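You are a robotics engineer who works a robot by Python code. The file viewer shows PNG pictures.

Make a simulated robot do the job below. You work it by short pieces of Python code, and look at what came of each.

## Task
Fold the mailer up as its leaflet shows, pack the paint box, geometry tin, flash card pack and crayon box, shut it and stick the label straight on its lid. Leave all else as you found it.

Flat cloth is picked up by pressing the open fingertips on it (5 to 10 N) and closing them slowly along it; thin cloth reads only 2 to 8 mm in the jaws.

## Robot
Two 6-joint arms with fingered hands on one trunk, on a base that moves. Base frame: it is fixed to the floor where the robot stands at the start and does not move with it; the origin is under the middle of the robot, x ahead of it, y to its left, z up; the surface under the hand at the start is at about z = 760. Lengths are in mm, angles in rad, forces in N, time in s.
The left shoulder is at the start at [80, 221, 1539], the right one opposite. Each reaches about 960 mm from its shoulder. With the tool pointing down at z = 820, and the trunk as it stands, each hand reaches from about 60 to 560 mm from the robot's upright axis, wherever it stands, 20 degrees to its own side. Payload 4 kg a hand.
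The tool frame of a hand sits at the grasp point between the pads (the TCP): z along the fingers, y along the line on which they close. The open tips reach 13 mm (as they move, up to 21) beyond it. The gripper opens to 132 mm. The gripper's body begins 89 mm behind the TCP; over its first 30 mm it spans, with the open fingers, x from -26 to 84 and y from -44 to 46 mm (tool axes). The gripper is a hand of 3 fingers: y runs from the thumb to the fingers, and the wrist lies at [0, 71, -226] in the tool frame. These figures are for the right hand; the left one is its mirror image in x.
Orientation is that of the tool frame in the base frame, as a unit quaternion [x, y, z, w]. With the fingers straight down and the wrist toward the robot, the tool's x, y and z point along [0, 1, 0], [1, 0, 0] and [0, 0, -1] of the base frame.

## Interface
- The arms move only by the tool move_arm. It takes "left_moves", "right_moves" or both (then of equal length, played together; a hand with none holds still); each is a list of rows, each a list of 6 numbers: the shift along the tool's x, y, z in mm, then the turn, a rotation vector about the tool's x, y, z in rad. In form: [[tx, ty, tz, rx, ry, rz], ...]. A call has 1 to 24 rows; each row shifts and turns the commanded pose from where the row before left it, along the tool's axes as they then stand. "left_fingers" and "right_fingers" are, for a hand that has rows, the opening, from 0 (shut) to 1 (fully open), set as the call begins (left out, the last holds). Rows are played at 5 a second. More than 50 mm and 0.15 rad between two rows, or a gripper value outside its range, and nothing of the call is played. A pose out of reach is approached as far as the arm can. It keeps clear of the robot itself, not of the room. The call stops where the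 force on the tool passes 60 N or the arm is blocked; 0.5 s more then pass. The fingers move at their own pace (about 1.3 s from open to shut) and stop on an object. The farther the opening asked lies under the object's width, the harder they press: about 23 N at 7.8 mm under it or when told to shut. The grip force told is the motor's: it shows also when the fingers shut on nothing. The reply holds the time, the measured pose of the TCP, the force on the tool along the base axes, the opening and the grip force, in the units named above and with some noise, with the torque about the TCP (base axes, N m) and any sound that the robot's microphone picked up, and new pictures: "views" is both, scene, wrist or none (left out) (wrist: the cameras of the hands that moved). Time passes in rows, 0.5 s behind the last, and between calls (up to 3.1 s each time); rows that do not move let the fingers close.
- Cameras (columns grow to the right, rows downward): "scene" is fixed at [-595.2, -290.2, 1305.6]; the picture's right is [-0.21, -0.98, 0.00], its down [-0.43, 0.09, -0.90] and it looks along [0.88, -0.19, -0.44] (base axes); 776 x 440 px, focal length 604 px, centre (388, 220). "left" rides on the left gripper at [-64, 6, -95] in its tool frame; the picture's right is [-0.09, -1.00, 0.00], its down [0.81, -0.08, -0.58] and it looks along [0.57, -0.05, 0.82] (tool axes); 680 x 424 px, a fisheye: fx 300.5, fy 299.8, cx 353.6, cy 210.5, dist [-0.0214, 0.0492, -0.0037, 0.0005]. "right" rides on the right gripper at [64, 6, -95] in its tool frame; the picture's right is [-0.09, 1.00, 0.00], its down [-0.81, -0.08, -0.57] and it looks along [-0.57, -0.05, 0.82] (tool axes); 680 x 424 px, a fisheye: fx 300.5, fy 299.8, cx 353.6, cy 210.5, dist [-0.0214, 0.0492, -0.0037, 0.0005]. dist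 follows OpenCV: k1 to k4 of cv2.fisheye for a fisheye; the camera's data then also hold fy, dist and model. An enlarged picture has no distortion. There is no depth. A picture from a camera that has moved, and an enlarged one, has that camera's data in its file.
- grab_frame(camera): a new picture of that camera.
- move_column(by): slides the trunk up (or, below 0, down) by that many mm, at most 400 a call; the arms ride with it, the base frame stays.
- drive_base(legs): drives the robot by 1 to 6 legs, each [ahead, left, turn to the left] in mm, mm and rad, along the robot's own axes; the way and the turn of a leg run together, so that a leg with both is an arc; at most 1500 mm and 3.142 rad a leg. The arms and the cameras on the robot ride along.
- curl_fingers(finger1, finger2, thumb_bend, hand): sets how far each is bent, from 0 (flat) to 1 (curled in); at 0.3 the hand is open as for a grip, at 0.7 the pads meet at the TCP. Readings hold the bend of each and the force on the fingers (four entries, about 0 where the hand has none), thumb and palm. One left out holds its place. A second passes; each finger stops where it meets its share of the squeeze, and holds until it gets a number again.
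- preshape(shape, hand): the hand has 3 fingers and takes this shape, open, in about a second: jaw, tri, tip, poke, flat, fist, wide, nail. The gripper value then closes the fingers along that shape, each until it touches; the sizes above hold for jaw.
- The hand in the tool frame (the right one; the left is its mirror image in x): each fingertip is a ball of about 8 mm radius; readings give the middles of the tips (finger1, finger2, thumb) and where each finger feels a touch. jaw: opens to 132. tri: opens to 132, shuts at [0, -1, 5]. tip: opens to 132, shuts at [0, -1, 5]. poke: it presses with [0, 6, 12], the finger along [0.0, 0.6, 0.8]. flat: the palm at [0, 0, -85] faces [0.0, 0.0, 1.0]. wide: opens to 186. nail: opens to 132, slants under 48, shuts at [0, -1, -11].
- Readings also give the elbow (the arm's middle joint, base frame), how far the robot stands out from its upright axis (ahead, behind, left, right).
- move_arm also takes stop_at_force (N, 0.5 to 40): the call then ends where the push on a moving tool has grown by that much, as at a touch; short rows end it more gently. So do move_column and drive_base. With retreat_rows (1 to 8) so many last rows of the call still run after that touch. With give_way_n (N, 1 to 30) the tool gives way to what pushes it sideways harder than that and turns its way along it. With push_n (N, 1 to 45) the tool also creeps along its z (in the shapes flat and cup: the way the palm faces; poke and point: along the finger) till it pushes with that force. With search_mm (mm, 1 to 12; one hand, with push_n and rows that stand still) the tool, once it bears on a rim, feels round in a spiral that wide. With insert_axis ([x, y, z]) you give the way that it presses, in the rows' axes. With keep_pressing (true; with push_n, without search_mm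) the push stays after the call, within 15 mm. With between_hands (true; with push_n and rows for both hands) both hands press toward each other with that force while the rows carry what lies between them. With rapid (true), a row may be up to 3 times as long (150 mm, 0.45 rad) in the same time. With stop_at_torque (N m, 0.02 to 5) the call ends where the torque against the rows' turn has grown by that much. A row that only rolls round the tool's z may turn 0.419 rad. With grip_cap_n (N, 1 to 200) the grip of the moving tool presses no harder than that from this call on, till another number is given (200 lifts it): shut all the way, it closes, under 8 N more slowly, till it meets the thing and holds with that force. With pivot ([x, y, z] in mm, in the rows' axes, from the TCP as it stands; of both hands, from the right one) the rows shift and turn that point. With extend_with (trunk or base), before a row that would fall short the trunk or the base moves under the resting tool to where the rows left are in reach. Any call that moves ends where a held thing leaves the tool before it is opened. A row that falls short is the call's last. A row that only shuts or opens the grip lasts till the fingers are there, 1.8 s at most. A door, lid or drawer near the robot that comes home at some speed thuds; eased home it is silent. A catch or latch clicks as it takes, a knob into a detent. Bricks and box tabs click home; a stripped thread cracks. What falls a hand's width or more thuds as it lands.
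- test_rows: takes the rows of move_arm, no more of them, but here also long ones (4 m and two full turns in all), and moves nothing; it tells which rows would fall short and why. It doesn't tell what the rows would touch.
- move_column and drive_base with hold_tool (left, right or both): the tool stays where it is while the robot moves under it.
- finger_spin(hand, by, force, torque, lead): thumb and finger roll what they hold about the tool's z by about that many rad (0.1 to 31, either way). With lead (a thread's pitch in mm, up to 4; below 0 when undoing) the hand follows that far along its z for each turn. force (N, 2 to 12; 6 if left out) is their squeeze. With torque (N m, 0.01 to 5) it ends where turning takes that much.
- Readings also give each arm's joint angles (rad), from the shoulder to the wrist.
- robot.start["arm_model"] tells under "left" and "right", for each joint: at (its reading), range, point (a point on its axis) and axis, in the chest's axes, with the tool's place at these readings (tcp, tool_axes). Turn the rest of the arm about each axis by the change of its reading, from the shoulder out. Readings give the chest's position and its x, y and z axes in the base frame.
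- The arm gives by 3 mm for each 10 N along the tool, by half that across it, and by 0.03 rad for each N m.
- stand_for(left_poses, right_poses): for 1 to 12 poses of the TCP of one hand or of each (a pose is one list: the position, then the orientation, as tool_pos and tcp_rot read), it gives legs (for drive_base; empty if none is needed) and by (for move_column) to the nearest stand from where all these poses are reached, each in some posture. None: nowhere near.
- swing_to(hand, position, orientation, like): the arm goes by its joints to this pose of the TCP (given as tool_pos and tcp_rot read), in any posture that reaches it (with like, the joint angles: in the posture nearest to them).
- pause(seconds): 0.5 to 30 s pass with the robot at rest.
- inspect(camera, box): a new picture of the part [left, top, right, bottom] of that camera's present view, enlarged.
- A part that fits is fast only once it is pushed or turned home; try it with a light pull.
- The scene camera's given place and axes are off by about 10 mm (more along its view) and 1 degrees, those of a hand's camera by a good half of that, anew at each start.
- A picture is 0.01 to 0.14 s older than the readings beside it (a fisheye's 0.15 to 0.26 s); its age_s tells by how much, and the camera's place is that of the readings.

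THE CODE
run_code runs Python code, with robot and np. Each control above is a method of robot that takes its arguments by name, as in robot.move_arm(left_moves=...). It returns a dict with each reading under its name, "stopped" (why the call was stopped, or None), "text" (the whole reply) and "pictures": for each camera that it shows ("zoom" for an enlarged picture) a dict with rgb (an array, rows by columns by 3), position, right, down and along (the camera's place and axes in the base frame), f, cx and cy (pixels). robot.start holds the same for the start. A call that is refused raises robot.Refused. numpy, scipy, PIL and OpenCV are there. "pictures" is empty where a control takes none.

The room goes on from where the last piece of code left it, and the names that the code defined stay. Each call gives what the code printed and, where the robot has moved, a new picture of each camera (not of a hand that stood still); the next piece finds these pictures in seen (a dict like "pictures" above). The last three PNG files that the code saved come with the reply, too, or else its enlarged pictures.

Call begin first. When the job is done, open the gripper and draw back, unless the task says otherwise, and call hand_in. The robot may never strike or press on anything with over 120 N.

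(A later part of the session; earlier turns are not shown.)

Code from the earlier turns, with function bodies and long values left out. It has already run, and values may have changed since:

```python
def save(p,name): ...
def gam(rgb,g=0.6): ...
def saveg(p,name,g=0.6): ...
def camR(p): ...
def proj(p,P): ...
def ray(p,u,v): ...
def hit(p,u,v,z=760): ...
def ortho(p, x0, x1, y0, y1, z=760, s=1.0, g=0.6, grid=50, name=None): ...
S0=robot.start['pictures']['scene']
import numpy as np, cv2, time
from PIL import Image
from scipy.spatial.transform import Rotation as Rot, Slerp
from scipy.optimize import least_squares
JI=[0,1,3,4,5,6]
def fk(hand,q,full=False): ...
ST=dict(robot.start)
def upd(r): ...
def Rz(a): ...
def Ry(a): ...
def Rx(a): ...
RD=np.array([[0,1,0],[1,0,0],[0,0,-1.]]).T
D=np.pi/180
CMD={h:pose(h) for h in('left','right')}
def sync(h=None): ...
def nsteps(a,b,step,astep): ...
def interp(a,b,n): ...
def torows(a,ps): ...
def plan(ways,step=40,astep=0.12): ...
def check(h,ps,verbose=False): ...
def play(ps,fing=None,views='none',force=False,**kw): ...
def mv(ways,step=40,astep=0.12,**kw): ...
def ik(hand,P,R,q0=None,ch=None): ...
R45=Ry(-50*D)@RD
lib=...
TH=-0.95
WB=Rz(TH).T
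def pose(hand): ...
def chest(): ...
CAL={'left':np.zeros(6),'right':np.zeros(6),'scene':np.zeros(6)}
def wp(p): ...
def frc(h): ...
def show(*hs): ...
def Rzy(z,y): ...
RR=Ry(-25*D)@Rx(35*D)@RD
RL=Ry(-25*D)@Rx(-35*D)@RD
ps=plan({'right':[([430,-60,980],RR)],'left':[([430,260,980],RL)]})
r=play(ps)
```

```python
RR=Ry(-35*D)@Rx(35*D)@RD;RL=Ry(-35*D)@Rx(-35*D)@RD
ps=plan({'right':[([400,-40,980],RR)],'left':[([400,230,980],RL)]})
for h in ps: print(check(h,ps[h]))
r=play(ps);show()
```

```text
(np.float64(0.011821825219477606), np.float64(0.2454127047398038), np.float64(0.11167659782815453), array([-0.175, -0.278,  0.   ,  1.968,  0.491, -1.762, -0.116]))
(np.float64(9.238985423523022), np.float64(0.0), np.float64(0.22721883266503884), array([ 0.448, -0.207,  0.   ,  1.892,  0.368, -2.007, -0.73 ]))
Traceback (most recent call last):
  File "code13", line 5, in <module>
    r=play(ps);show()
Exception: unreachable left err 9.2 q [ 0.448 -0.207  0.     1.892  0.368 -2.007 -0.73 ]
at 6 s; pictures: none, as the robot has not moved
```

```python
ps=plan({'right':[([400,-50,980],RR)],'left':[([400,180,975],RL)]})
r=play(ps);show()
```

```text
left P [400.8 180.8 973.8] z [ 0.47 -0.57 -0.67] y [0.82 0.   0.58] F [ 0.3 -0.6 -0.2] open 132.2 grip 0.0 ff [0.0, 0.0, 0.1, 0.0, 0.0, 0.1] q [ 0.31 -0.25  1.93  0.41 -1.97 -0.59]
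right P [400.6 -48.9 980.7] z [ 0.46  0.57 -0.67] y [0.82 0.   0.57] F [-0.8  0.4  0.5] open 131.6 grip 0.1 ff [0.0, 0.0, 0.0, 0.0, 0.0, 0.1] q [-0.15 -0.29  1.98  0.49 -1.78 -0.14]
at 7 s; pictures: scene, right, left
```

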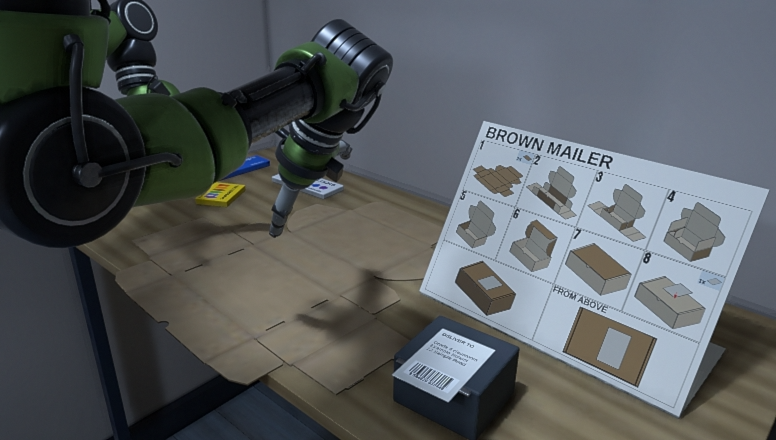

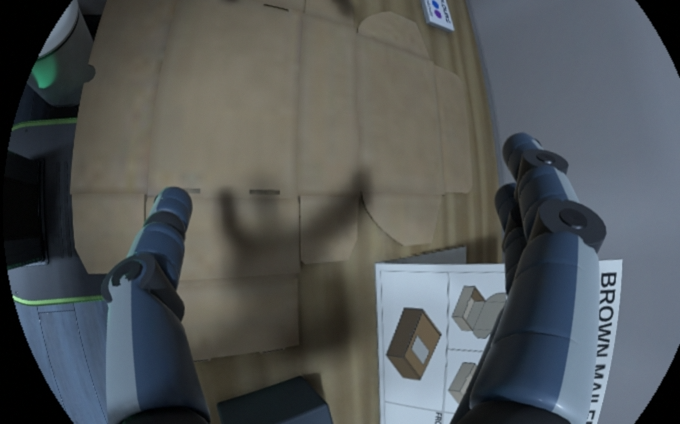

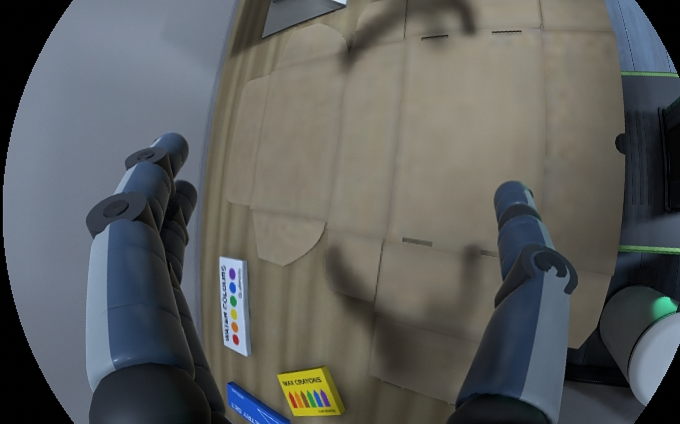

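```python
V1={k:wp(v) for k,v in seen.items()}
ortho(V1['right'],150,900,-350,450,z=762,name='o1.png',s=1.25,g=0.7)
ortho(V1['left'],150,900,-150,650,z=762,name='o2.png',s=1.25,g=0.7);
```

```text
at 7 s; pictures: o1.png, o2.png
```

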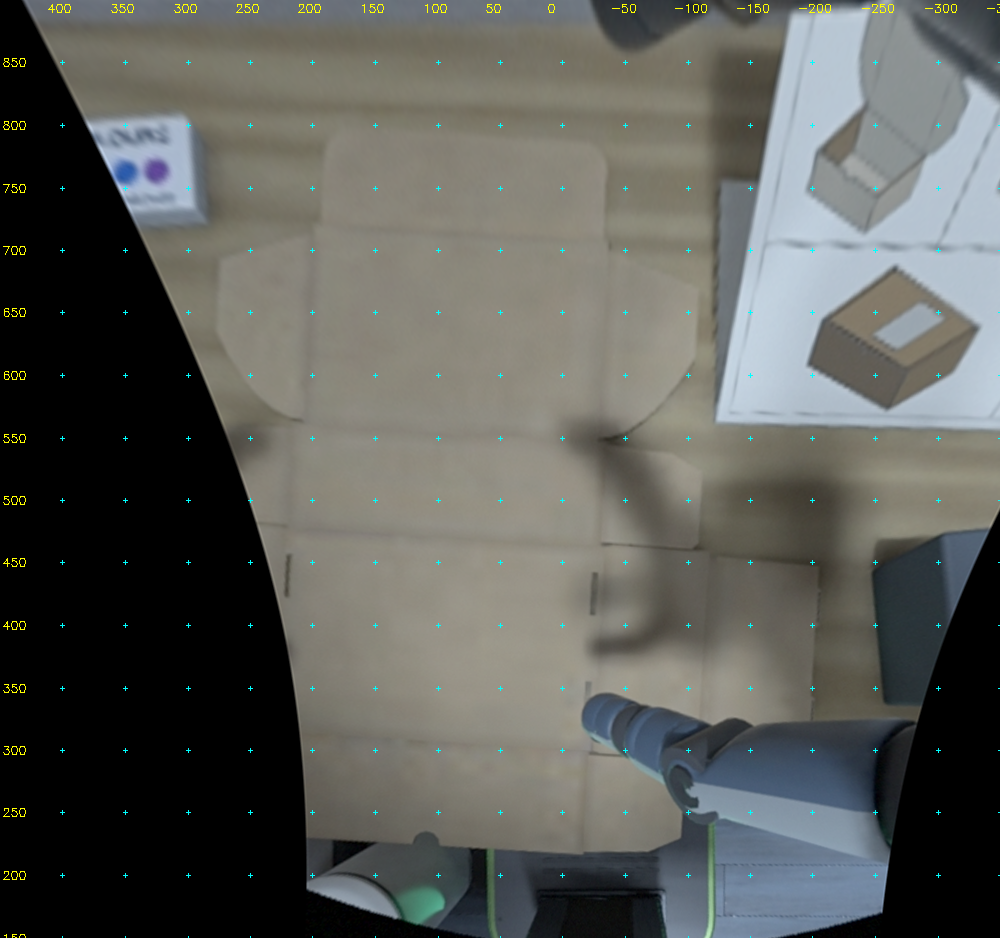

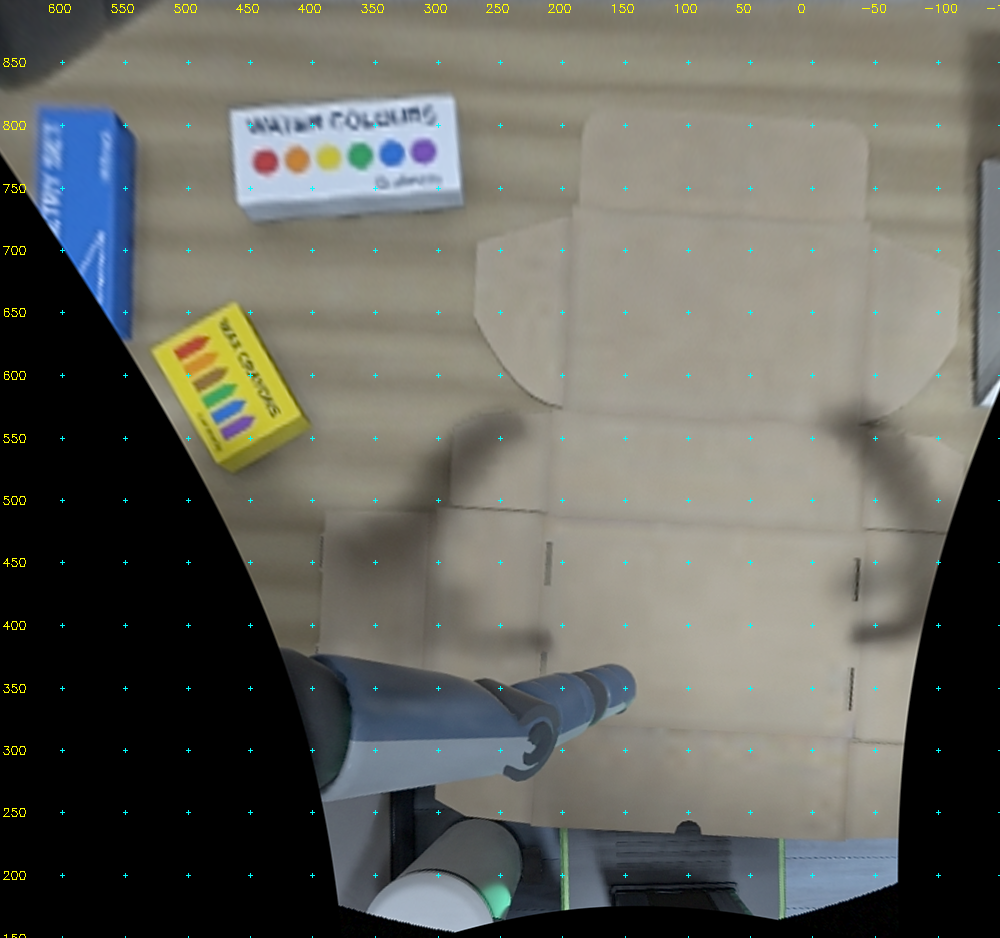

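```python
VIEWS=[]
def snap(hs=('left','right')):
    out={}
    for h in hs:
        r=upd(robot.grab_frame(camera=h))
        p=wp(r['pictures'][h]);p['cam']=h;out[h]=p;VIEWS.append(p)
    return out
snap()
def camdown(h,yaw,tilt=0):
    s=1 if h=='right' else -1
    return Ry(-tilt*D)@Rz(s*yaw*D)@Rx(s*35*D)@RD
seqs=[({'right':[([420,-30,940],camdown('right',-45,10))],'left':[([420,230,940],camdown('left',-45,10))]}),
({'right':[([420,-30,930],camdown('right',-90,0))],'left':[([420,230,930],camdown('left',-90,0))]}),
({'right':[([400,-30,860],camdown('right',-90,0))],'left':[([400,220,860],camdown('left',-90,0))]}),
({'right':[([450,-30,1050],camdown('right',-90,0))],'left':[([450,230,1050],camdown('left',-90,0))]}),
]
for s in seqs:
    ps=plan(s)
    print([np.round(check(h,ps[h])[:3],2) for h in ps])
    r=play(ps);upd(robot.pause(seconds=0.5));snap()
show()
```

```text
[array([0.  , 0.26, 0.09]), array([0.  , 0.01, 0.1 ])]
[array([0.06, 0.67, 0.21]), array([0.01, 0.12, 0.12])]
[array([0.02, 0.79, 0.11]), array([0.01, 0.75, 0.11])]
[array([0.1 , 0.41, 0.12]), array([0.01, 0.38, 0.11])]
left P [ 463.1  237.4 1098.7] z [ 0.58 -0.   -0.82] y [ 0.  1. -0.] F [-0.   0.1 -0.5] open 132.2 grip 0.1 ff [0.1, 0.0, 0.0, 0.0, 0.1, 0.0] q [ 0.32 -0.25  2.28  0.86 -1.67  1.25]
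right P [ 462.9  -28.8 1084.3] z [ 0.57 -0.   -0.82] y [-0. -1.  0.] F [-0.7 -0.8 -0.4] open 131.6 grip 0.0 ff [0.0, 0.0, 0.1, 0.1, 0.1, 0.0] q [-0.44 -0.24  2.23  0.42 -1.2   1.81]
at 17 s; pictures: scene, right, left
```

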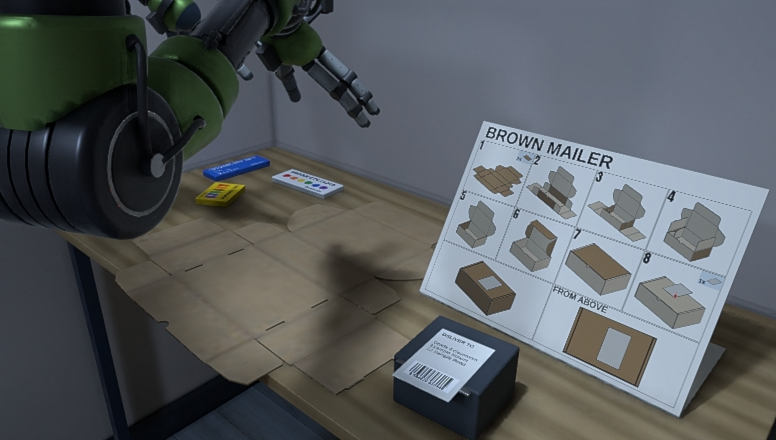

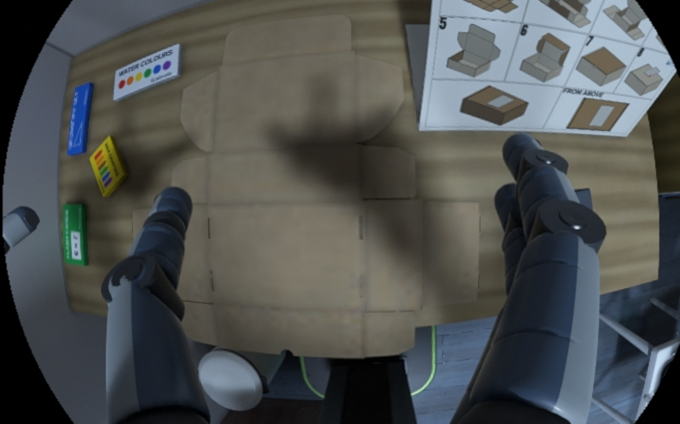

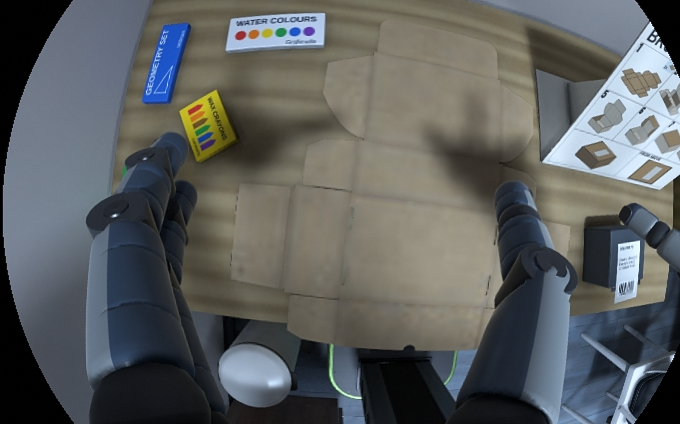

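```python
print(r['text'])
for p in VIEWS: print(p['cam'],p['position'].round(1),p['along'].round(2),p['age_s'])
ims=[cv2.resize(gam(p['rgb'],0.7),(340,212)) for p in VIEWS]
Image.fromarray(np.vstack([np.hstack(ims[0::2][:3]),np.hstack(ims[1::2][:3]),np.hstack([ims[6],ims[7],ims[8]])])).save('o1.png')
```

```text
time_s: 16.1
left_tool_pos: [462.4, -238.6, 1099.0]
left_tcp_rot: [0.439, 0.847, -0.139, 0.267]
left_ft_force: [0.4, 0.9, -0.5]
left_torque: [-0.01, 0.0, 0.01]
left_opening: 132.2
left_grip_force: 0.0
left_shape: jaw
left_bend: [0.3, 0.3, 0.3]
left_finger forces: [0.0, 0.0, 0.1, 0.0, 0.0, 0.0]
left_fingertips: [[-11.8, 73.4, 5.3], [12.2, 73.8, 4.5], [0.2, -75.3, 3.7]]
left_joint angles: [0.321, -0.246, 0.0, 2.276, 0.859, -1.667, 1.257]
left_elbow: [182.8, 98.7, 1166.7]
right_tool_pos: [245.7, -393.3, 1084.5]
right_tcp_rot: [0.848, -0.436, 0.267, 0.138]
right_ft_force: [-0.4, 1.1, -0.1]
right_torque: [0.0, -0.01, 0.0]
right_opening: 131.6
right_grip_force: 0.0
right_shape: jaw
right_bend: [0.3, 0.3, 0.3]
right_finger forces: [0.0, 0.0, 0.0, 0.0, 0.1, 0.1]
right_fingertips: [[12.4, 74.3, 5.2], [-12.1, 73.5, 5.6], [0.3, -74.9, 4.3]]
right_joint angles: [-0.442, -0.241, 0.0, 2.231, 0.424, -1.199, 1.806]
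right_elbow: [-175.9, -171.6, 1167.2]
left joints allow a turn about the tool's z of: [0.524, -1.396]
right joints allow a turn about the tool's z of: [0.873, -1.047]
trunk travel left (down, up): [-792.0, 48.0]
robot x, y, heading: [-0.9, -0.2, -0.94]
stands out: [490.0, 290.0, 368.0, 316.0]
chest position: [0.8, -1.1, 1538.3]
chest axes: [[0.5901, -0.8073, -0.0014], [0.8073, 0.5901, -0.0004], [0.0011, -0.0009, 1.0]]
left [ 338.2  183.5 1070.4] [ 0.53 -0.   -0.85] 0.219
right [ 341.3  -51.8 1078. ] [ 0.53 -0.   -0.85] 0.214
left [ 402.4  235.4 1052.1] [ 0.13 -0.04 -0.99] 0.23
right [ 402.6  -33.8 1052. ] [ 0.13  0.04 -0.99] 0.225
left [ 416.5  235.6 1044.3] [ 0.   -0.05 -1.  ] 0.218
right [ 417.4  -35.7 1043.4] [ 0.    0.05 -1.  ] 0.214
left [ 410.1  232.8 1022.7] [ 0.   -0.06 -1.  ] 0.229
right [ 407.1  -34.9 1009.1] [ 0.    0.05 -1.  ] 0.225
left [ 459.9  243.3 1212.9] [ 0.   -0.05 -1.  ] 0.236
right [ 459.2  -35.  1198. ] [ 0.    0.05 -1.  ] 0.232
at 17 s; pictures: o1.png
```

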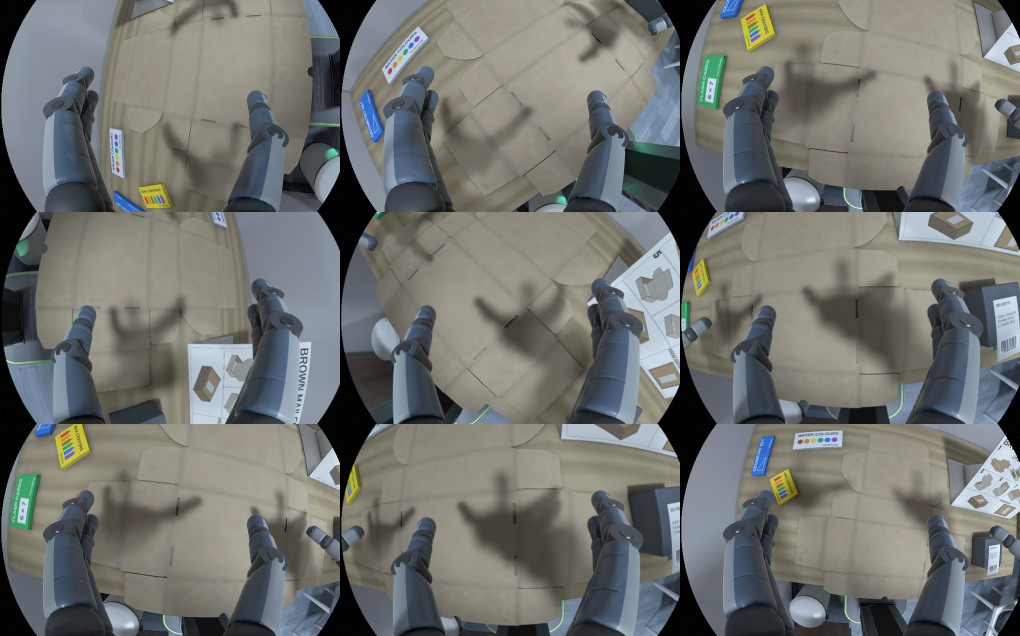

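```python
lib=r'''
KNOWN=('time_s','left_','right_','left joints','right joints','trunk travel','robot x','stands out','chest ')
def extra(r):
    for l in r['text'].split('\n'):
        if l.strip() and not l.startswith(KNOWN): print('  !',l)
class Short(Exception): pass
def play(ps,fing=None,views='none',force=False,tol=6,**kw):
    for h in ps:
        w,m,j,q=check(h,ps[h])
        if w>3 and not force: raise Exception('unreachable %s err %.1f q %s'%(h,w,q))
    n=len(next(iter(ps.values())));r=None
    for i in range(0,n,24):
        a=dict(kw)
        for h in ps:
            a[h+'_moves']=torows(CMD[h],ps[h][i:i+24])
            if fing and h in fing and i==0: a[h+'_fingers']=float(fing[h])
        if i+24>=n and views!='none': a['views']=views
        r=upd(robot.move_arm(**a));extra(r)
        if r['stopped']:
            print('STOP:',r['stopped'])
            for h in ps: sync(h)
            return r
        bad=False
        for h in ps:
            CMD[h]=ps[h][min(i+24,n)-1]
            P,R=pose(h);d=P-CMD[h][0];an=np.linalg.norm(Rot.from_matrix(R.T@CMD[h][1]).as_rotvec())
            if 'push_n' in kw or 'give_way_n' in kw: sync(h)
            elif np.linalg.norm(d)>tol or an>0.06:
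                print('OFF',h,d.round(1),round(an,3));sync(h);bad=True
        if bad: raise Short('ended off')
    return r
def test(ways,step=40,astep=0.12):
    ps=plan(ways,step,astep)
    a={h+'_moves':torows(CMD[h],ps[h]) for h in ps}
    if len(ps[h if False else list(ps)[0]])>24:
        ps=plan(ways,step*3,astep*3);a={h+'_moves':torows(CMD[h],ps[h]) for h in ps}
    t=robot.test_rows(**a)['text']
    print('\n'.join(l for l in t.split('\n') if 'fingertips at' not in l))
def show(*hs):
    for h in hs or('left','right'):
        P,R=pose(h)
        print(h,'P',P.round(1),'z',R[:,2].round(2),'y',R[:,1].round(2),'F',frc(h).round(1),'open',ST[h+'_opening'],'grip',ST[h+'_grip_force'],'ff',ST[h+'_finger forces'],'q',np.round(ST[h+'_joint angles'],2)[JI])
'''
open('lib5.py','w').write(lib);exec(lib);sync()
test({'right':[([400,-30,860],camdown('right',-90,0))],'left':[([400,220,860],camdown('left',-90,0))]})
test({'right':[([400,-30,860],camdown('right',-90,0))]})
test({'left':[([400,220,860],camdown('left',-90,0))]})
```

```text
left hand would fall short: row 5, 6, 7 (row 5: the arm would meet the robot's body; short by 15.0 mm and 0.0 rad; another posture of the arm reaches the last pose; with extend_with the robot looks for a place from which the rows are in reach)
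every row is in reach
left hand would fall short: row 5, 6, 7 (row 5: the arm would meet the robot's body; short by 15.0 mm and 0.0 rad; another posture of the arm reaches the last pose; with extend_with the robot looks for a place from which the rows are in reach)
at 17 s; pictures: scene
```

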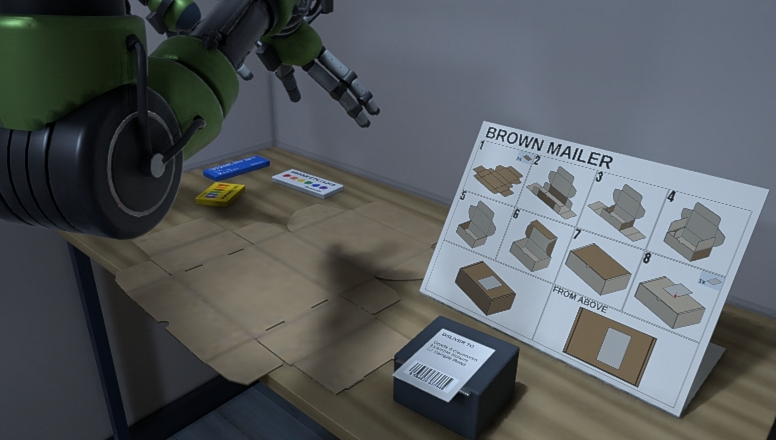

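```python
import re
def tr(h,way):
    ps=plan({h:way},50,0.15)
    if len(ps[h])>24: ps=plan({h:way},120,0.4)
    t=robot.test_rows(**{h+'_moves':torows(CMD[h],ps[h])})['text']
    t=' | '.join(l for l in t.split('\n') if 'fingertips at' not in l)
    m=re.search(r'\(row (\d+): ([^;]*); short by ([\d.]+) mm and ([\d.]+)',t)
    if not m: return 'ok' if 'every row' in t else t
    k=int(m.group(1));q=check(h,ps[h][:k])[3]
    return 'row %d/%d %s %s P%s q%s'%(k,len(ps[h]),m.group(2),m.group(3),ps[h][k-1][0].round(0),q[JI].round(2))
for tgt in([400,220,860],[450,220,860],[500,220,860],[400,150,860],[400,300,860],[350,220,860]):
    print(tgt,tr('left',[(tgt,camdown('left',-90,0))]))
for tgt in([400,220,800],[450,220,800],[400,150,800],[400,300,800],[350,220,800]):
    print('down',tgt,tr('left',[(tgt,Rz(90*D)@RD)]))
for tgt in([400,-220,860],[400,-100,800],[400,0,800]):
    print('R',tgt,tr('right',[(tgt,camdown('right',-90,0))]))
```

```text
[400, 220, 860] row 4/5 the arm would meet the robot's body 42.0 P[413. 223. 908.] q[ 0.32 -0.4   1.83  0.9  -1.28  0.8 ]
[450, 220, 860] ok
[500, 220, 860] ok
[400, 150, 860] ok
[400, 300, 860] ok
[350, 220, 860] row 3/6 the arm would meet the robot's body 40.0 P[407. 229. 979.] q[ 0.36 -0.44  2.07  0.87 -1.43  0.93]
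down [400, 220, 800] ok
down [450, 220, 800] ok
down [400, 150, 800] ok
down [400, 300, 800] ok
down [350, 220, 800] ok
R [400, -220, 860] row 7/7 the arm would meet the robot's body 27.0 P[ 400. -220.  860.] q[ 0.37 -0.41  1.68  0.94 -1.2   0.66]
R [400, -100, 800] ok
R [400, 0, 800] ok
at 17 s; pictures: scene
```

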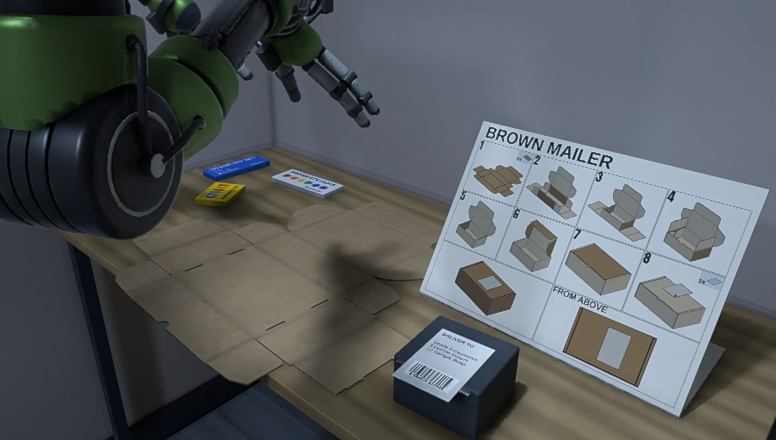

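```python
def patch(p,P,half=30,s=3,n=(0,0,1)):
    t=np.arange(half,-half,-1/s);X,Y=np.meshgrid(P[0]+t,P[1]+t,indexing='ij')
    uv=np.nan_to_num(proj(p,np.c_[X.ravel(),Y.ravel(),np.full(X.size,P[2])]),nan=-1).astype(np.float32)
    return cv2.remap(p['rgb'],uv[:,0].reshape(X.shape),uv[:,1].reshape(X.shape),cv2.INTER_CUBIC)
FE={'slotRB':(430,-30,762),'slotRF':(345,-27,762),'slotLB':(445,215,762),'slotLF':(357,218,762),'notch':(235,105,762),'dustR':(555,-38,762),'dustL':(570,205,762),'dots':(755,345,780),'cray':(590,462,780),'earR':(465,-110,762)}
SW=wp(S0);SW['cam']='scene'
rows=[]
for p in VIEWS:
    row=[]
    for k,P in FE.items():
        a=patch(p,P,30,2).astype(float);a=np.clip(a*130/max(np.median(a),10),0,255).astype(np.uint8)
        a=np.ascontiguousarray(a);cv2.drawMarker(a,(60,60),(255,0,0),cv2.MARKER_CROSS,5,1);a[0]=255;a[:,0]=255
        row.append(a)
    rows.append(np.hstack(row))
Image.fromarray(np.vstack(rows)).save('o1.png')
```

```text
at 17 s; pictures: o1.png
```

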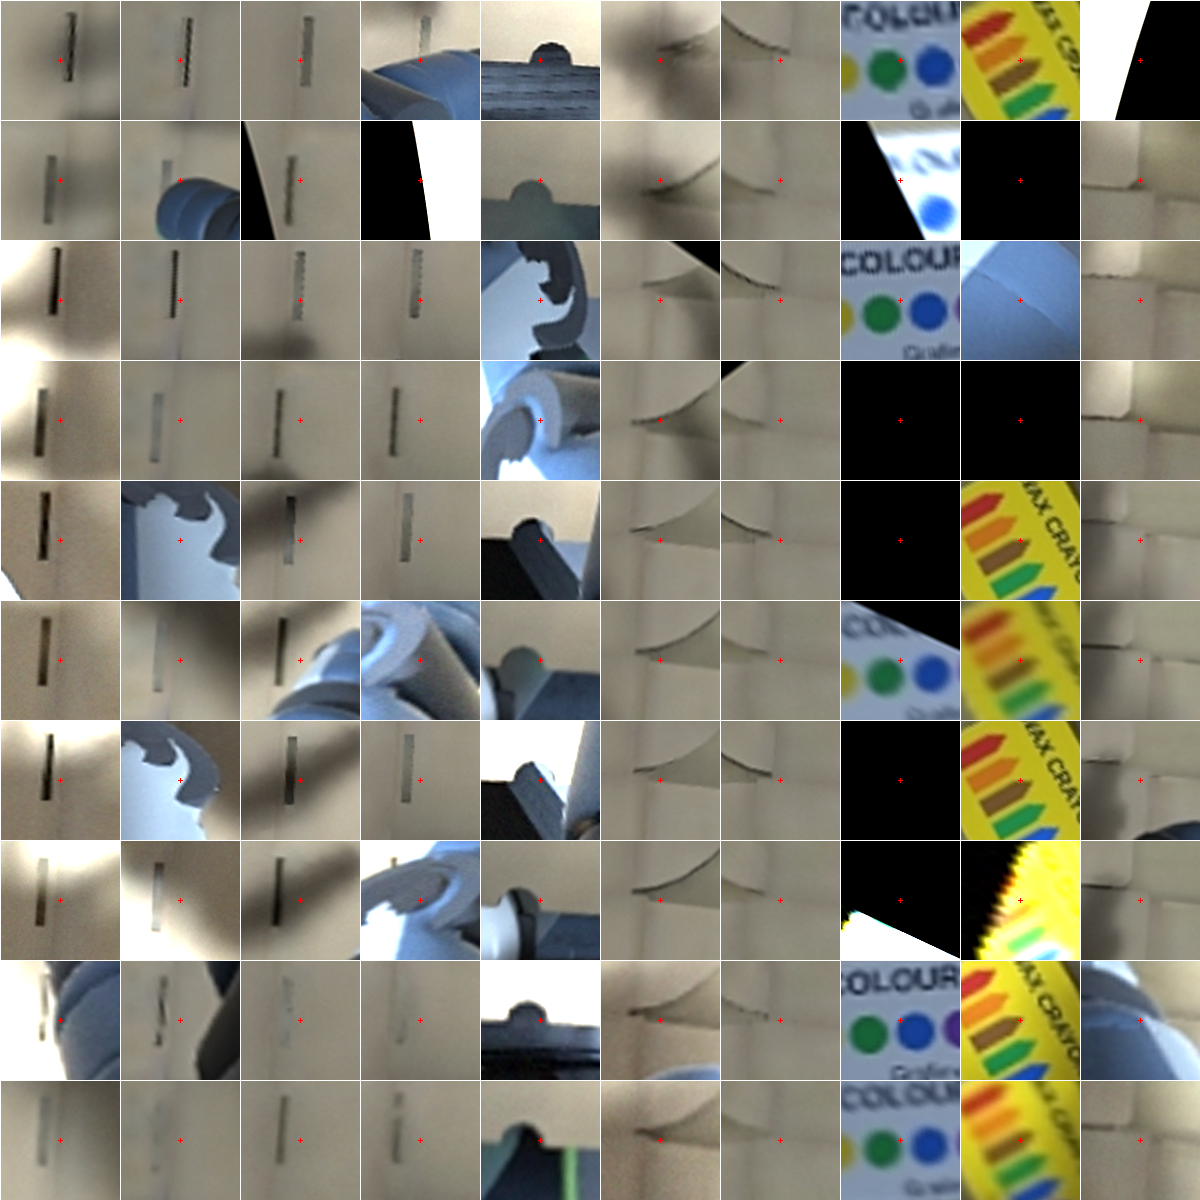

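```python
OB={'slotRB':{0:(70,47),1:(50,70),2:(55,42),3:(42,63),4:(44,46),5:(45,52),6:(48,47),7:(42,52),9:(44,51)},
'slotRF':{0:(68,52),2:(54,44),3:(37,67),5:(39,57),7:(39,57)},
'slotLB':{0:(67,51),1:(51,70),2:(59,46),3:(39,63),4:(50,50),5:(41,51),6:(51,50),7:(39,52),9:(43,49)},
'slotLF':{2:(55,44),3:(35,62),4:(47,47),6:(47,48)},
'notch':{0:(72,42),1:(51,60),4:(50,38),5:(42,47),6:(52,41),7:(41,47),8:(48,41),9:(43,43)},
'blue':{0:(94,68),1:(96,92),2:(88,72),5:(91,72),8:(76,71),9:(88,67)},
'green':{0:(47,70),2:(41,74),5:(45,77),8:(28,74),9:(42,69)}}
FE['blue']=FE['green']=FE['dots']
obs=[]
for k,d in OB.items():
    for i,(a,b) in d.items():
        P=np.array(FE[k],float)+[-(b-60)/2,-(a-60)/2,0]
        obs.append((k,VIEWS[i],proj(VIEWS[i],P)[0]))
def corr(p,c):
    p=dict(p);R=camR(p).T
    p['position']=np.asarray(p['position'])+R@c[:3]
    R=R@Rot.from_rotvec(c[3:]).as_matrix()
    p['right'],p['down'],p['along']=R.T
    return p
names=list(OB)
def res(x):
    c={'left':x[:6],'right':x[6:12]};pts=dict(zip(names,x[12:].reshape(-1,3)))
    e=[(proj(corr(p,c[p['cam']]),pts[k])[0]-uv)/0.7 for k,p,uv in obs]
    pr=np.r_[x[:3]/4,x[3:6]/0.01,x[6:9]/4,x[9:12]/0.01]
    zz=[(pts[k][2]-pts['slotRB'][2])/0.5 for k in names[1:5]]+[(pts['blue'][2]-pts['green'][2])/0.3]
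    return np.r_[np.ravel(e),pr,zz]
x0=np.r_[np.zeros(12),np.ravel([FE[k] for k in names])]
s=least_squares(res,x0,x_scale=np.r_[[1,1,1,.003,.003,.003]*2,np.ones(21)],loss='soft_l1')
print(s.x[:6],s.x[6:12]);print(dict(zip(names,s.x[12:].reshape(-1,3).round(1))))
print(np.sqrt(np.mean(res(s.x)[:2*len(obs)]**2))*0.7)
cov=np.linalg.inv(s.jac.T@s.jac);print(np.sqrt(np.diag(cov)))
```

```text
[ 1.303  6.148 -0.485  0.003  0.008  0.004] [ 7.362  1.259  1.357 -0.004 -0.003 -0.005]
{'slotRB': array([430.9, -27.9, 763.5]), 'slotRF': array([344.5, -23.2, 763.6]), 'slotLB': array([444.9, 216.1, 763.6]), 'slotLF': array([358.3, 221. , 763.5]), 'notch': array([239.8, 106. , 763.4]), 'blue': array([751.1, 332.4, 772.6]), 'green': array([749.4, 356.4, 772.6])}
0.35939913166079984
[1.204 1.043 1.851 0.003 0.003 0.004 0.978 1.026 1.865 0.002 0.002 0.003 0.629 0.605 1.01  0.867 0.73  1.088 0.564 0.636 1.048 0.785 0.794 1.091
 1.119 0.879 1.069 1.69  1.476 1.815 1.721 1.577 1.82 ]
at 17 s; pictures: none, as the robot has not moved
```

```python
CAL['left']=s.x[:6].copy();CAL['right']=s.x[6:12].copy();PT=dict(zip(names,s.x[12:].reshape(-1,3)))
lib=r'''
MC={'left':np.array([[-0.09,-1,0],[0.81,-0.08,-0.58],[0.57,-0.05,0.82]]).T,'right':np.array([[-0.09,1,0],[-0.81,-0.08,-0.57],[-0.57,-0.05,0.82]]).T}
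def cp(p,cam):
    p=wp(p);c=CAL[cam]
    if cam=='scene' or p.get('model')=='fisheye': R0=camR(p).T
    else: R0=pose(cam)[1]@MC[cam]
    p['position']=p['position']+R0@c[:3]
    Q=Rot.from_rotvec(R0@c[3:]).as_matrix()
    for k in('right','down','along'): p[k]=Q@p[k]
    p['cam']=cam
    return p
def grab(cam):
    r=robot.grab_frame(camera=cam);upd({k:v for k,v in r.items() if k!='text'})
    return cp(r['pictures'][cam],cam)
def zoom(cam,box,name=None,g=0.65):
    r=robot.inspect(camera=cam,box=[int(b) for b in box]);upd({k:v for k,v in r.items() if k!='text'})
    p=cp(r['pictures']['zoom'],cam)
    if name: Image.fromarray(gam(p['rgb'],g)).save(name)
    return p
def tri(obs):
    A=np.zeros((3,3));b=np.zeros(3)
    for p,u,v in obs:
        d=ray(p,u,v);M=np.eye(3)-np.outer(d,d);A+=M;b+=M@p['position']
    X=np.linalg.solve(A,b)
    return X,[float(np.linalg.norm(proj(p,X)[0]-[u,v]).round(1)) for p,u,v in obs]
'''
open('lib6.py','w').write(lib);exec(lib)
CV=[corr(p,CAL[p['cam']]) for p in VIEWS]
Z1=zoom('scene',[100,150,460,400],'o1.png')
for k in PT: print(k,proj(Z1,PT[k])[0].round(1))
ortho(CV[9],200,850,-500,300,z=763,name='o2.png',s=1.4,g=0.7)
ortho(CV[8],200,900,-50,700,z=763,name='o3.png',s=1.4,g=0.7);
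```

```text
slotRB [474.7 260.2]
slotRF [397.1 299. ]
slotLB [329.1 168.8]
slotLF [255.3 197.4]
notch [209.2 292.3]
blue [468.9  52.4]
green [455.8  48.2]
at 17 s; pictures: o1.png, o2.png, o3.png
```

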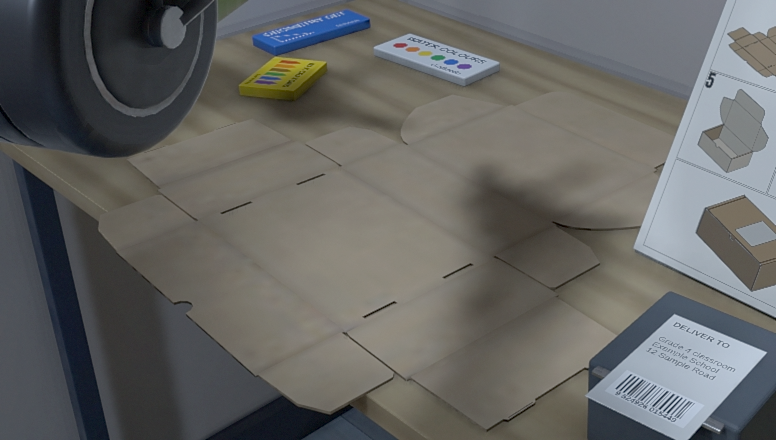

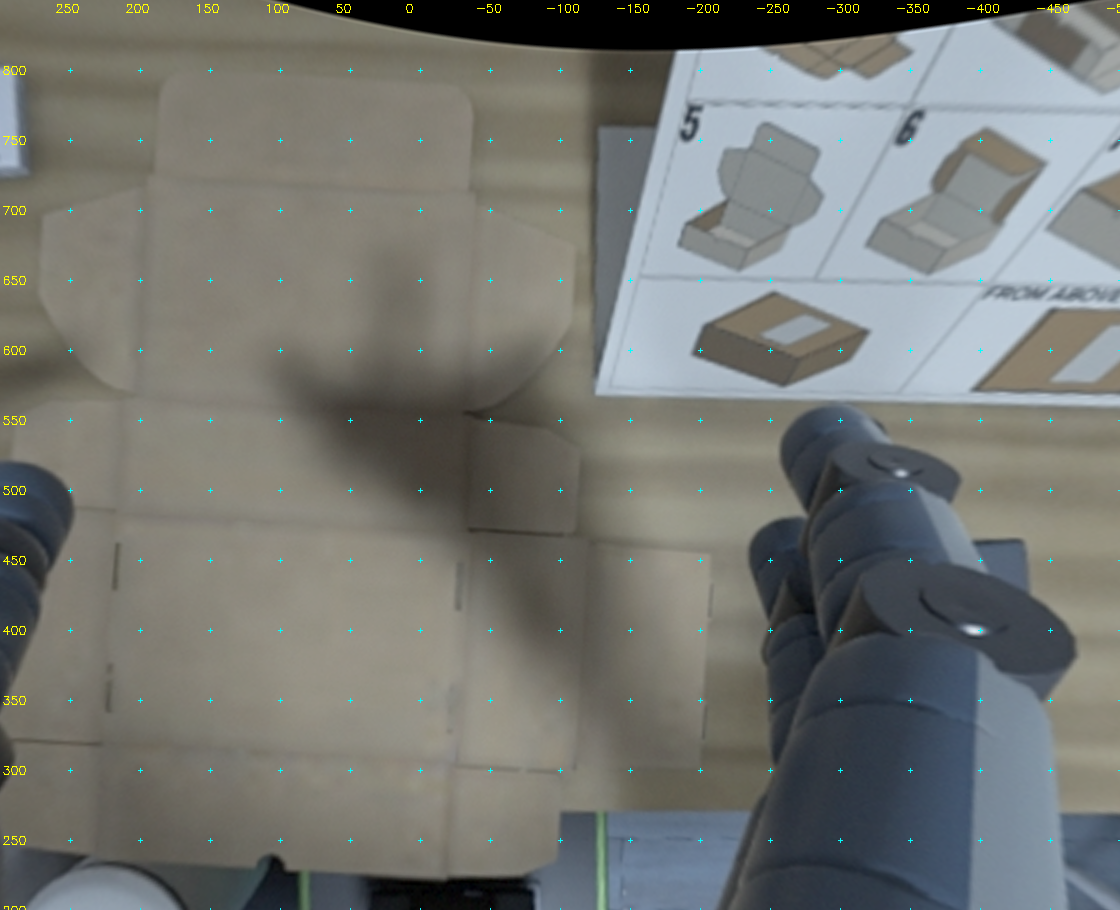

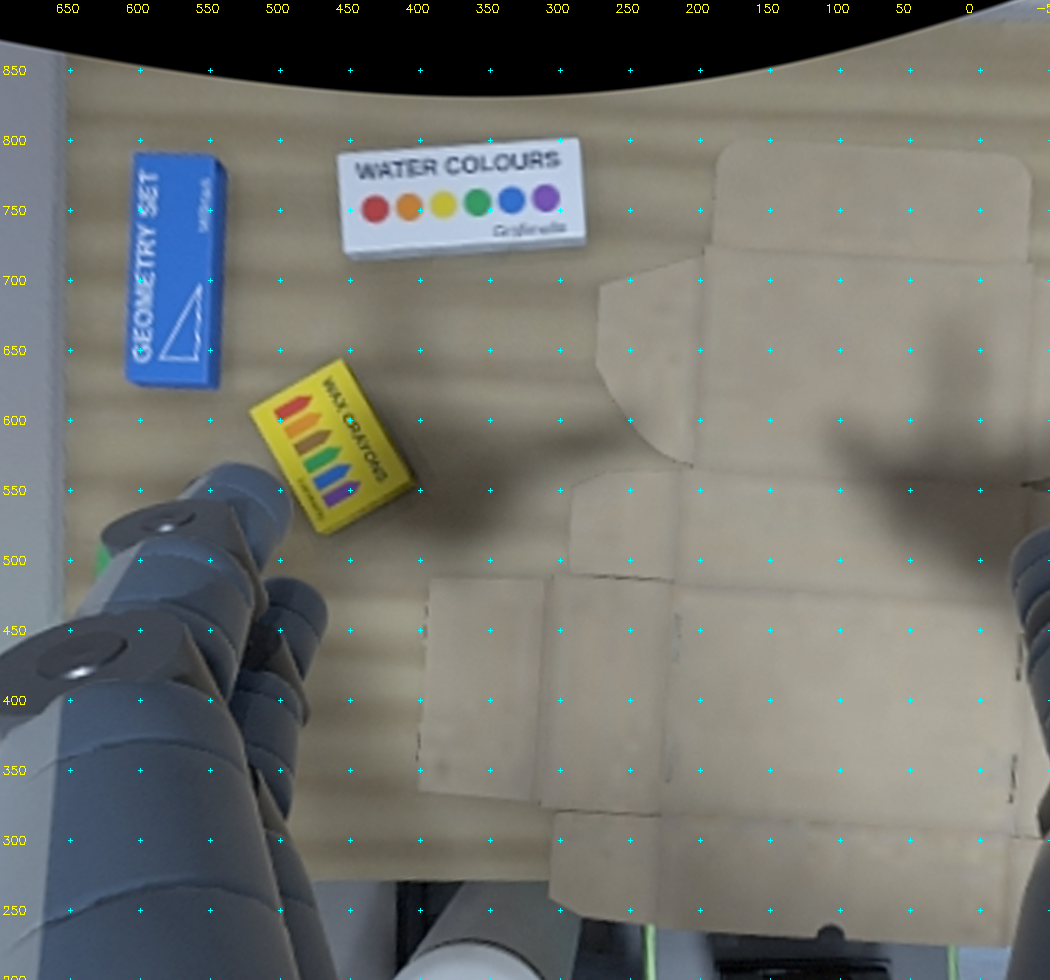

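```python
SO={'slotRB':(458,271),'slotRF':(379,310),'slotLB':(311,179),'slotLF':(236,207),'blue':(451,63),'green':(438,58)}
Z1raw=Z1
def res2(c):
    q=corr(Z1raw,c)
    return np.r_[np.ravel([(proj(q,PT[k])[0]-SO[k])/1.2 for k in SO]),c[:3]/[8,8,15],c[3:]/0.015]
s2=least_squares(res2,np.zeros(6),x_scale=[1,1,1,.002,.002,.002]);print(s2.x,res2(s2.x).round(1));CAL['scene']=s2.x
lib=r'''
BOX={'c':np.array([394.7,96.5,0.]),'yaw':-3.25*D}
def B(x,y,z): return BOX['c']+Rz(BOX['yaw'])@np.array([x,y,z],float)
def Binv(P): return Rz(BOX['yaw']).T@(np.asarray(P,float)-BOX['c'])
def BR(R): return Rz(BOX['yaw'])@R
def inbox(p):
    p=dict(p);Q=Rz(BOX['yaw']).T
    p['position']=Binv(p['position'])
    for k in('right','down','along'): p[k]=Q@p[k]
    return p
def zoomat(cam,P,half=60,name=None,g=0.65):
    p=grab(cam);u,v=proj(p,P)[0];H,W=p['rgb'].shape[:2];hv=half*H/W
    u=np.clip(u,half,W-half);v=np.clip(v,hv,H-hv)
    return zoom(cam,[u-half,v-hv,u+half,v+hv],name,g)
'''
open('lib7.py','w').write(lib);exec(lib)
z=zoomat('right',B(0,-210,763),110)
ortho(inbox(z),-110,110,-330,-100,z=763,s=4,grid=10,name='o1.png',g=0.8)
z=zoomat('right',B(260,-110,763),140)
ortho(inbox(z),70,420,-230,30,z=763,s=3,grid=20,name='o2.png',g=0.8)
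z=zoomat('right',B(-100,-110,763),110)
ortho(inbox(z),-180,-20,-230,30,z=763,s=4,grid=10,name='o3.png',g=0.8);
```

```text
[-2.235 -0.247 -0.283  0.01   0.018 -0.002] [-0.6 -0.1  0.2 -0.1 -0.2 -0.   0.1  0.5  0.3 -0.4  0.2  0.1 -0.3 -0.  -0.   0.6  1.2 -0.1]
at 17 s; pictures: o1.png, o2.png, o3.png
```

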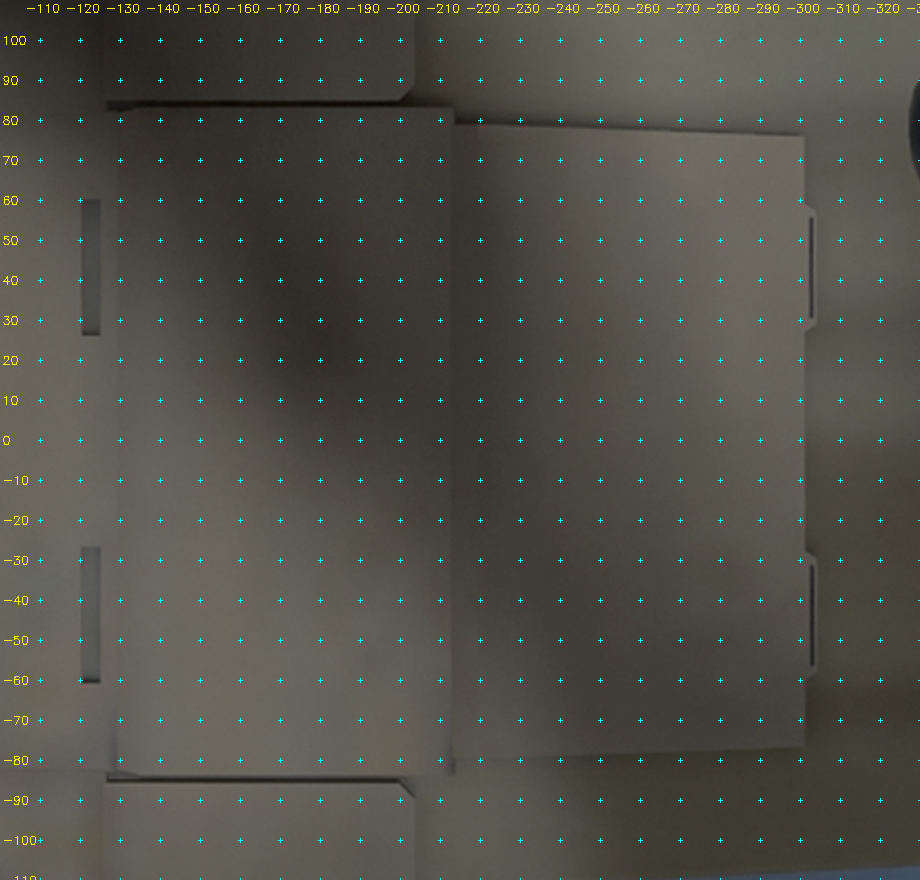

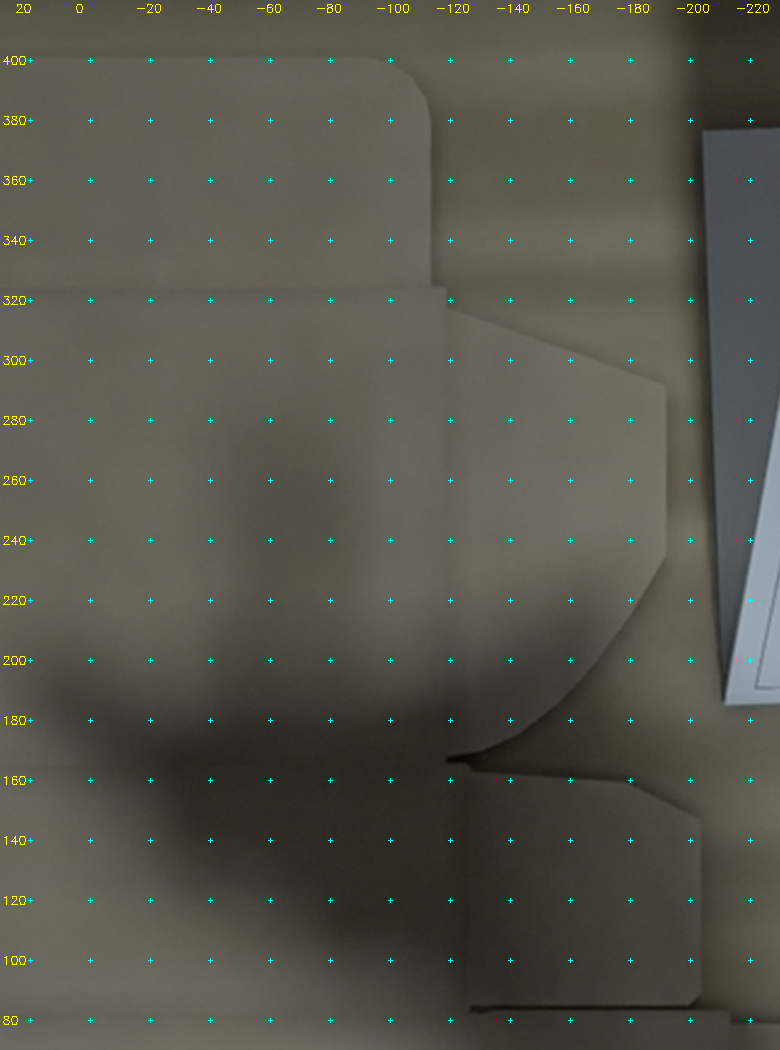

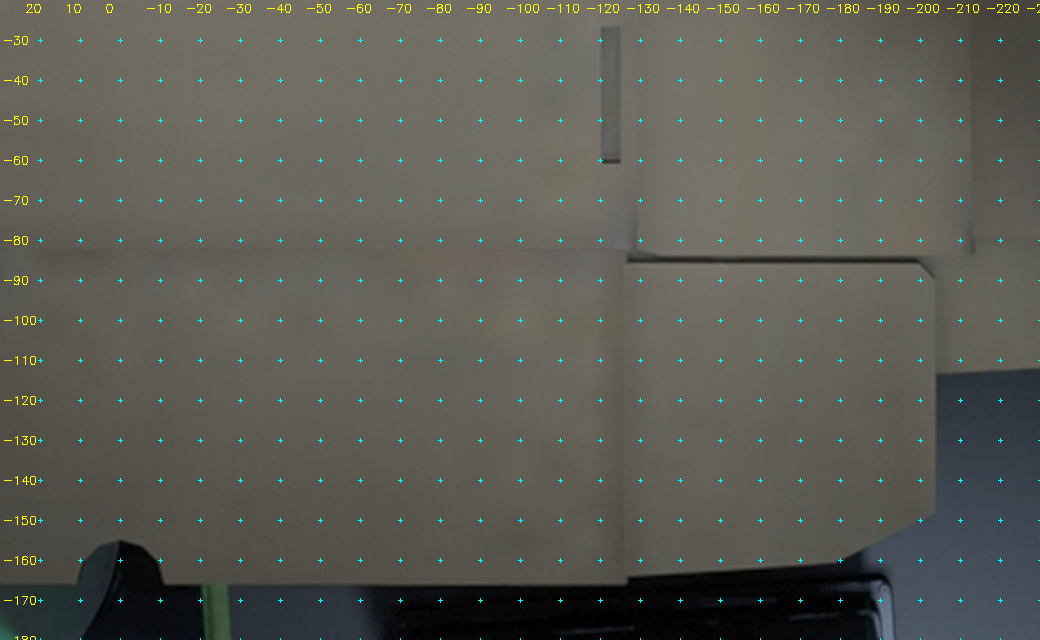

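```python
lib=r'''
def intool(p,h):
    p=dict(p);P,R=pose(h)
    # map so that picture up = -z tool, left = +y tool ; plane x=0
    Q=np.array([-R[:,2],R[:,1],R[:,0]])
    p['position']=Q@(p['position']-P)
    for k in('right','down','along'): p[k]=Q@p[k]
    return p
def shape(h,s):
    r=upd(robot.preshape(shape=s,hand=h));extra(r);return r
def fingers(h,o,n=7,**kw):
    r=upd(robot.move_arm(**{h+'_moves':[[0]*6]*n,h+'_fingers':float(o)},**kw));extra(r);return r
def curl(h,f1=None,f2=None,t=None):
    a={k:v for k,v in(('finger1',f1),('finger2',f2),('thumb_bend',t)) if v is not None}
    r=upd(robot.curl_fingers(hand=h,**a));extra(r);return r
'''
open('lib8.py','w').write(lib);exec(lib)
Rv=Rz(-45*D)@Ry(-0*D)@RD
way=[([450,-80,960],Rz(-70*D)@Rx(20*D)@RD),([430,-110,870],Rv)]
print(tr('right',way))
mv({'right':way});show('right')
def outline():
    P,R=pose('right');z=zoomat('scene',P-R[:,2]*60,130)
    return ortho(intool(z,'right'),-30,150,-110,110,z=0,s=1.8,grid=20,g=0.55)
ims=[];
def rec(n):
    im=outline();cv2.putText(im,n,(140,30),cv2.FONT_HERSHEY_SIMPLEX,0.6,(255,0,0),2);ims.append(im);print(n,ST['right_fingertips'],ST['right_bend'],ST['right_opening'])
rec('jaw open');fingers('right',0.4);rec('jaw .4');fingers('right',0);rec('jaw shut')
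shape('right','nail');fingers('right',0.3);rec('nail .3');fingers('right',0.0);rec('nail shut')
shape('right','poke');rec('poke');shape('right','flat');rec('flat');shape('right','fist');rec('fist');shape('right','wide');rec('wide')
Image.fromarray(np.vstack([np.hstack(ims[i:i+3]) for i in(0,3,6)])).save('o1.png')
```

```text
ok
right P [ 424.1 -110.8  869.5] z [ 0. -0. -1.] y [ 0.71 -0.71  0.  ] F [ 0.5  0.3 -0.6] open 131.6 grip 0.1 ff [0.0, 0.0, 0.0, 0.0, 0.1, 0.0] q [-0.14  0.05  1.42  0.57 -1.88  1.  ]
jaw open [[12.4, 74.3, 5.2], [-12.1, 73.5, 5.6], [0.3, -74.9, 4.3]] [0.3, 0.3, 0.3] 131.6
jaw .4 [[11.4, 33.9, 5.2], [-11.6, 33.6, 5.3], [0.0, -35.7, 4.0]] [0.54, 0.54, 0.54] 51.9
jaw shut [[11.9, 1.5, 4.3], [-12.7, 2.0, 4.0], [-1.2, -1.3, 1.8]] [0.72, 0.72, 0.71] 0.1
nail .3 [[11.4, 27.4, -11.3], [-11.1, 27.9, -10.8], [0.4, -28.9, -11.9]] [0.62, 0.62, 0.48] 40.0
nail shut [[12.4, 2.5, -11.4], [-12.0, 2.0, -12.3], [0.3, -1.6, -14.9]] [0.77, 0.77, 0.63] 0.0
poke [[12.9, 13.4, -19.9], [-11.0, 13.7, -20.1], [0.5, 25.5, -12.1]] [0.75, 0.75, 0.74] 0.0
flat [[11.6, 11.5, 13.9], [-12.1, 11.8, 12.9], [0.0, 20.1, 2.9]] [0.63, 0.63, 0.02] 126.0
fist [[12.2, -38.2, -72.4], [-11.5, -38.4, -71.2], [0.3, 9.9, 4.7]] [1.0, 1.0, 0.7] 0.2
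wide [[11.7, -58.8, -44.0], [-12.4, -58.7, -45.2], [-0.4, -21.7, 13.6]] [1.0, 1.0, 0.3] 0.2
at 39 s; pictures: scene, right, o1.png
```

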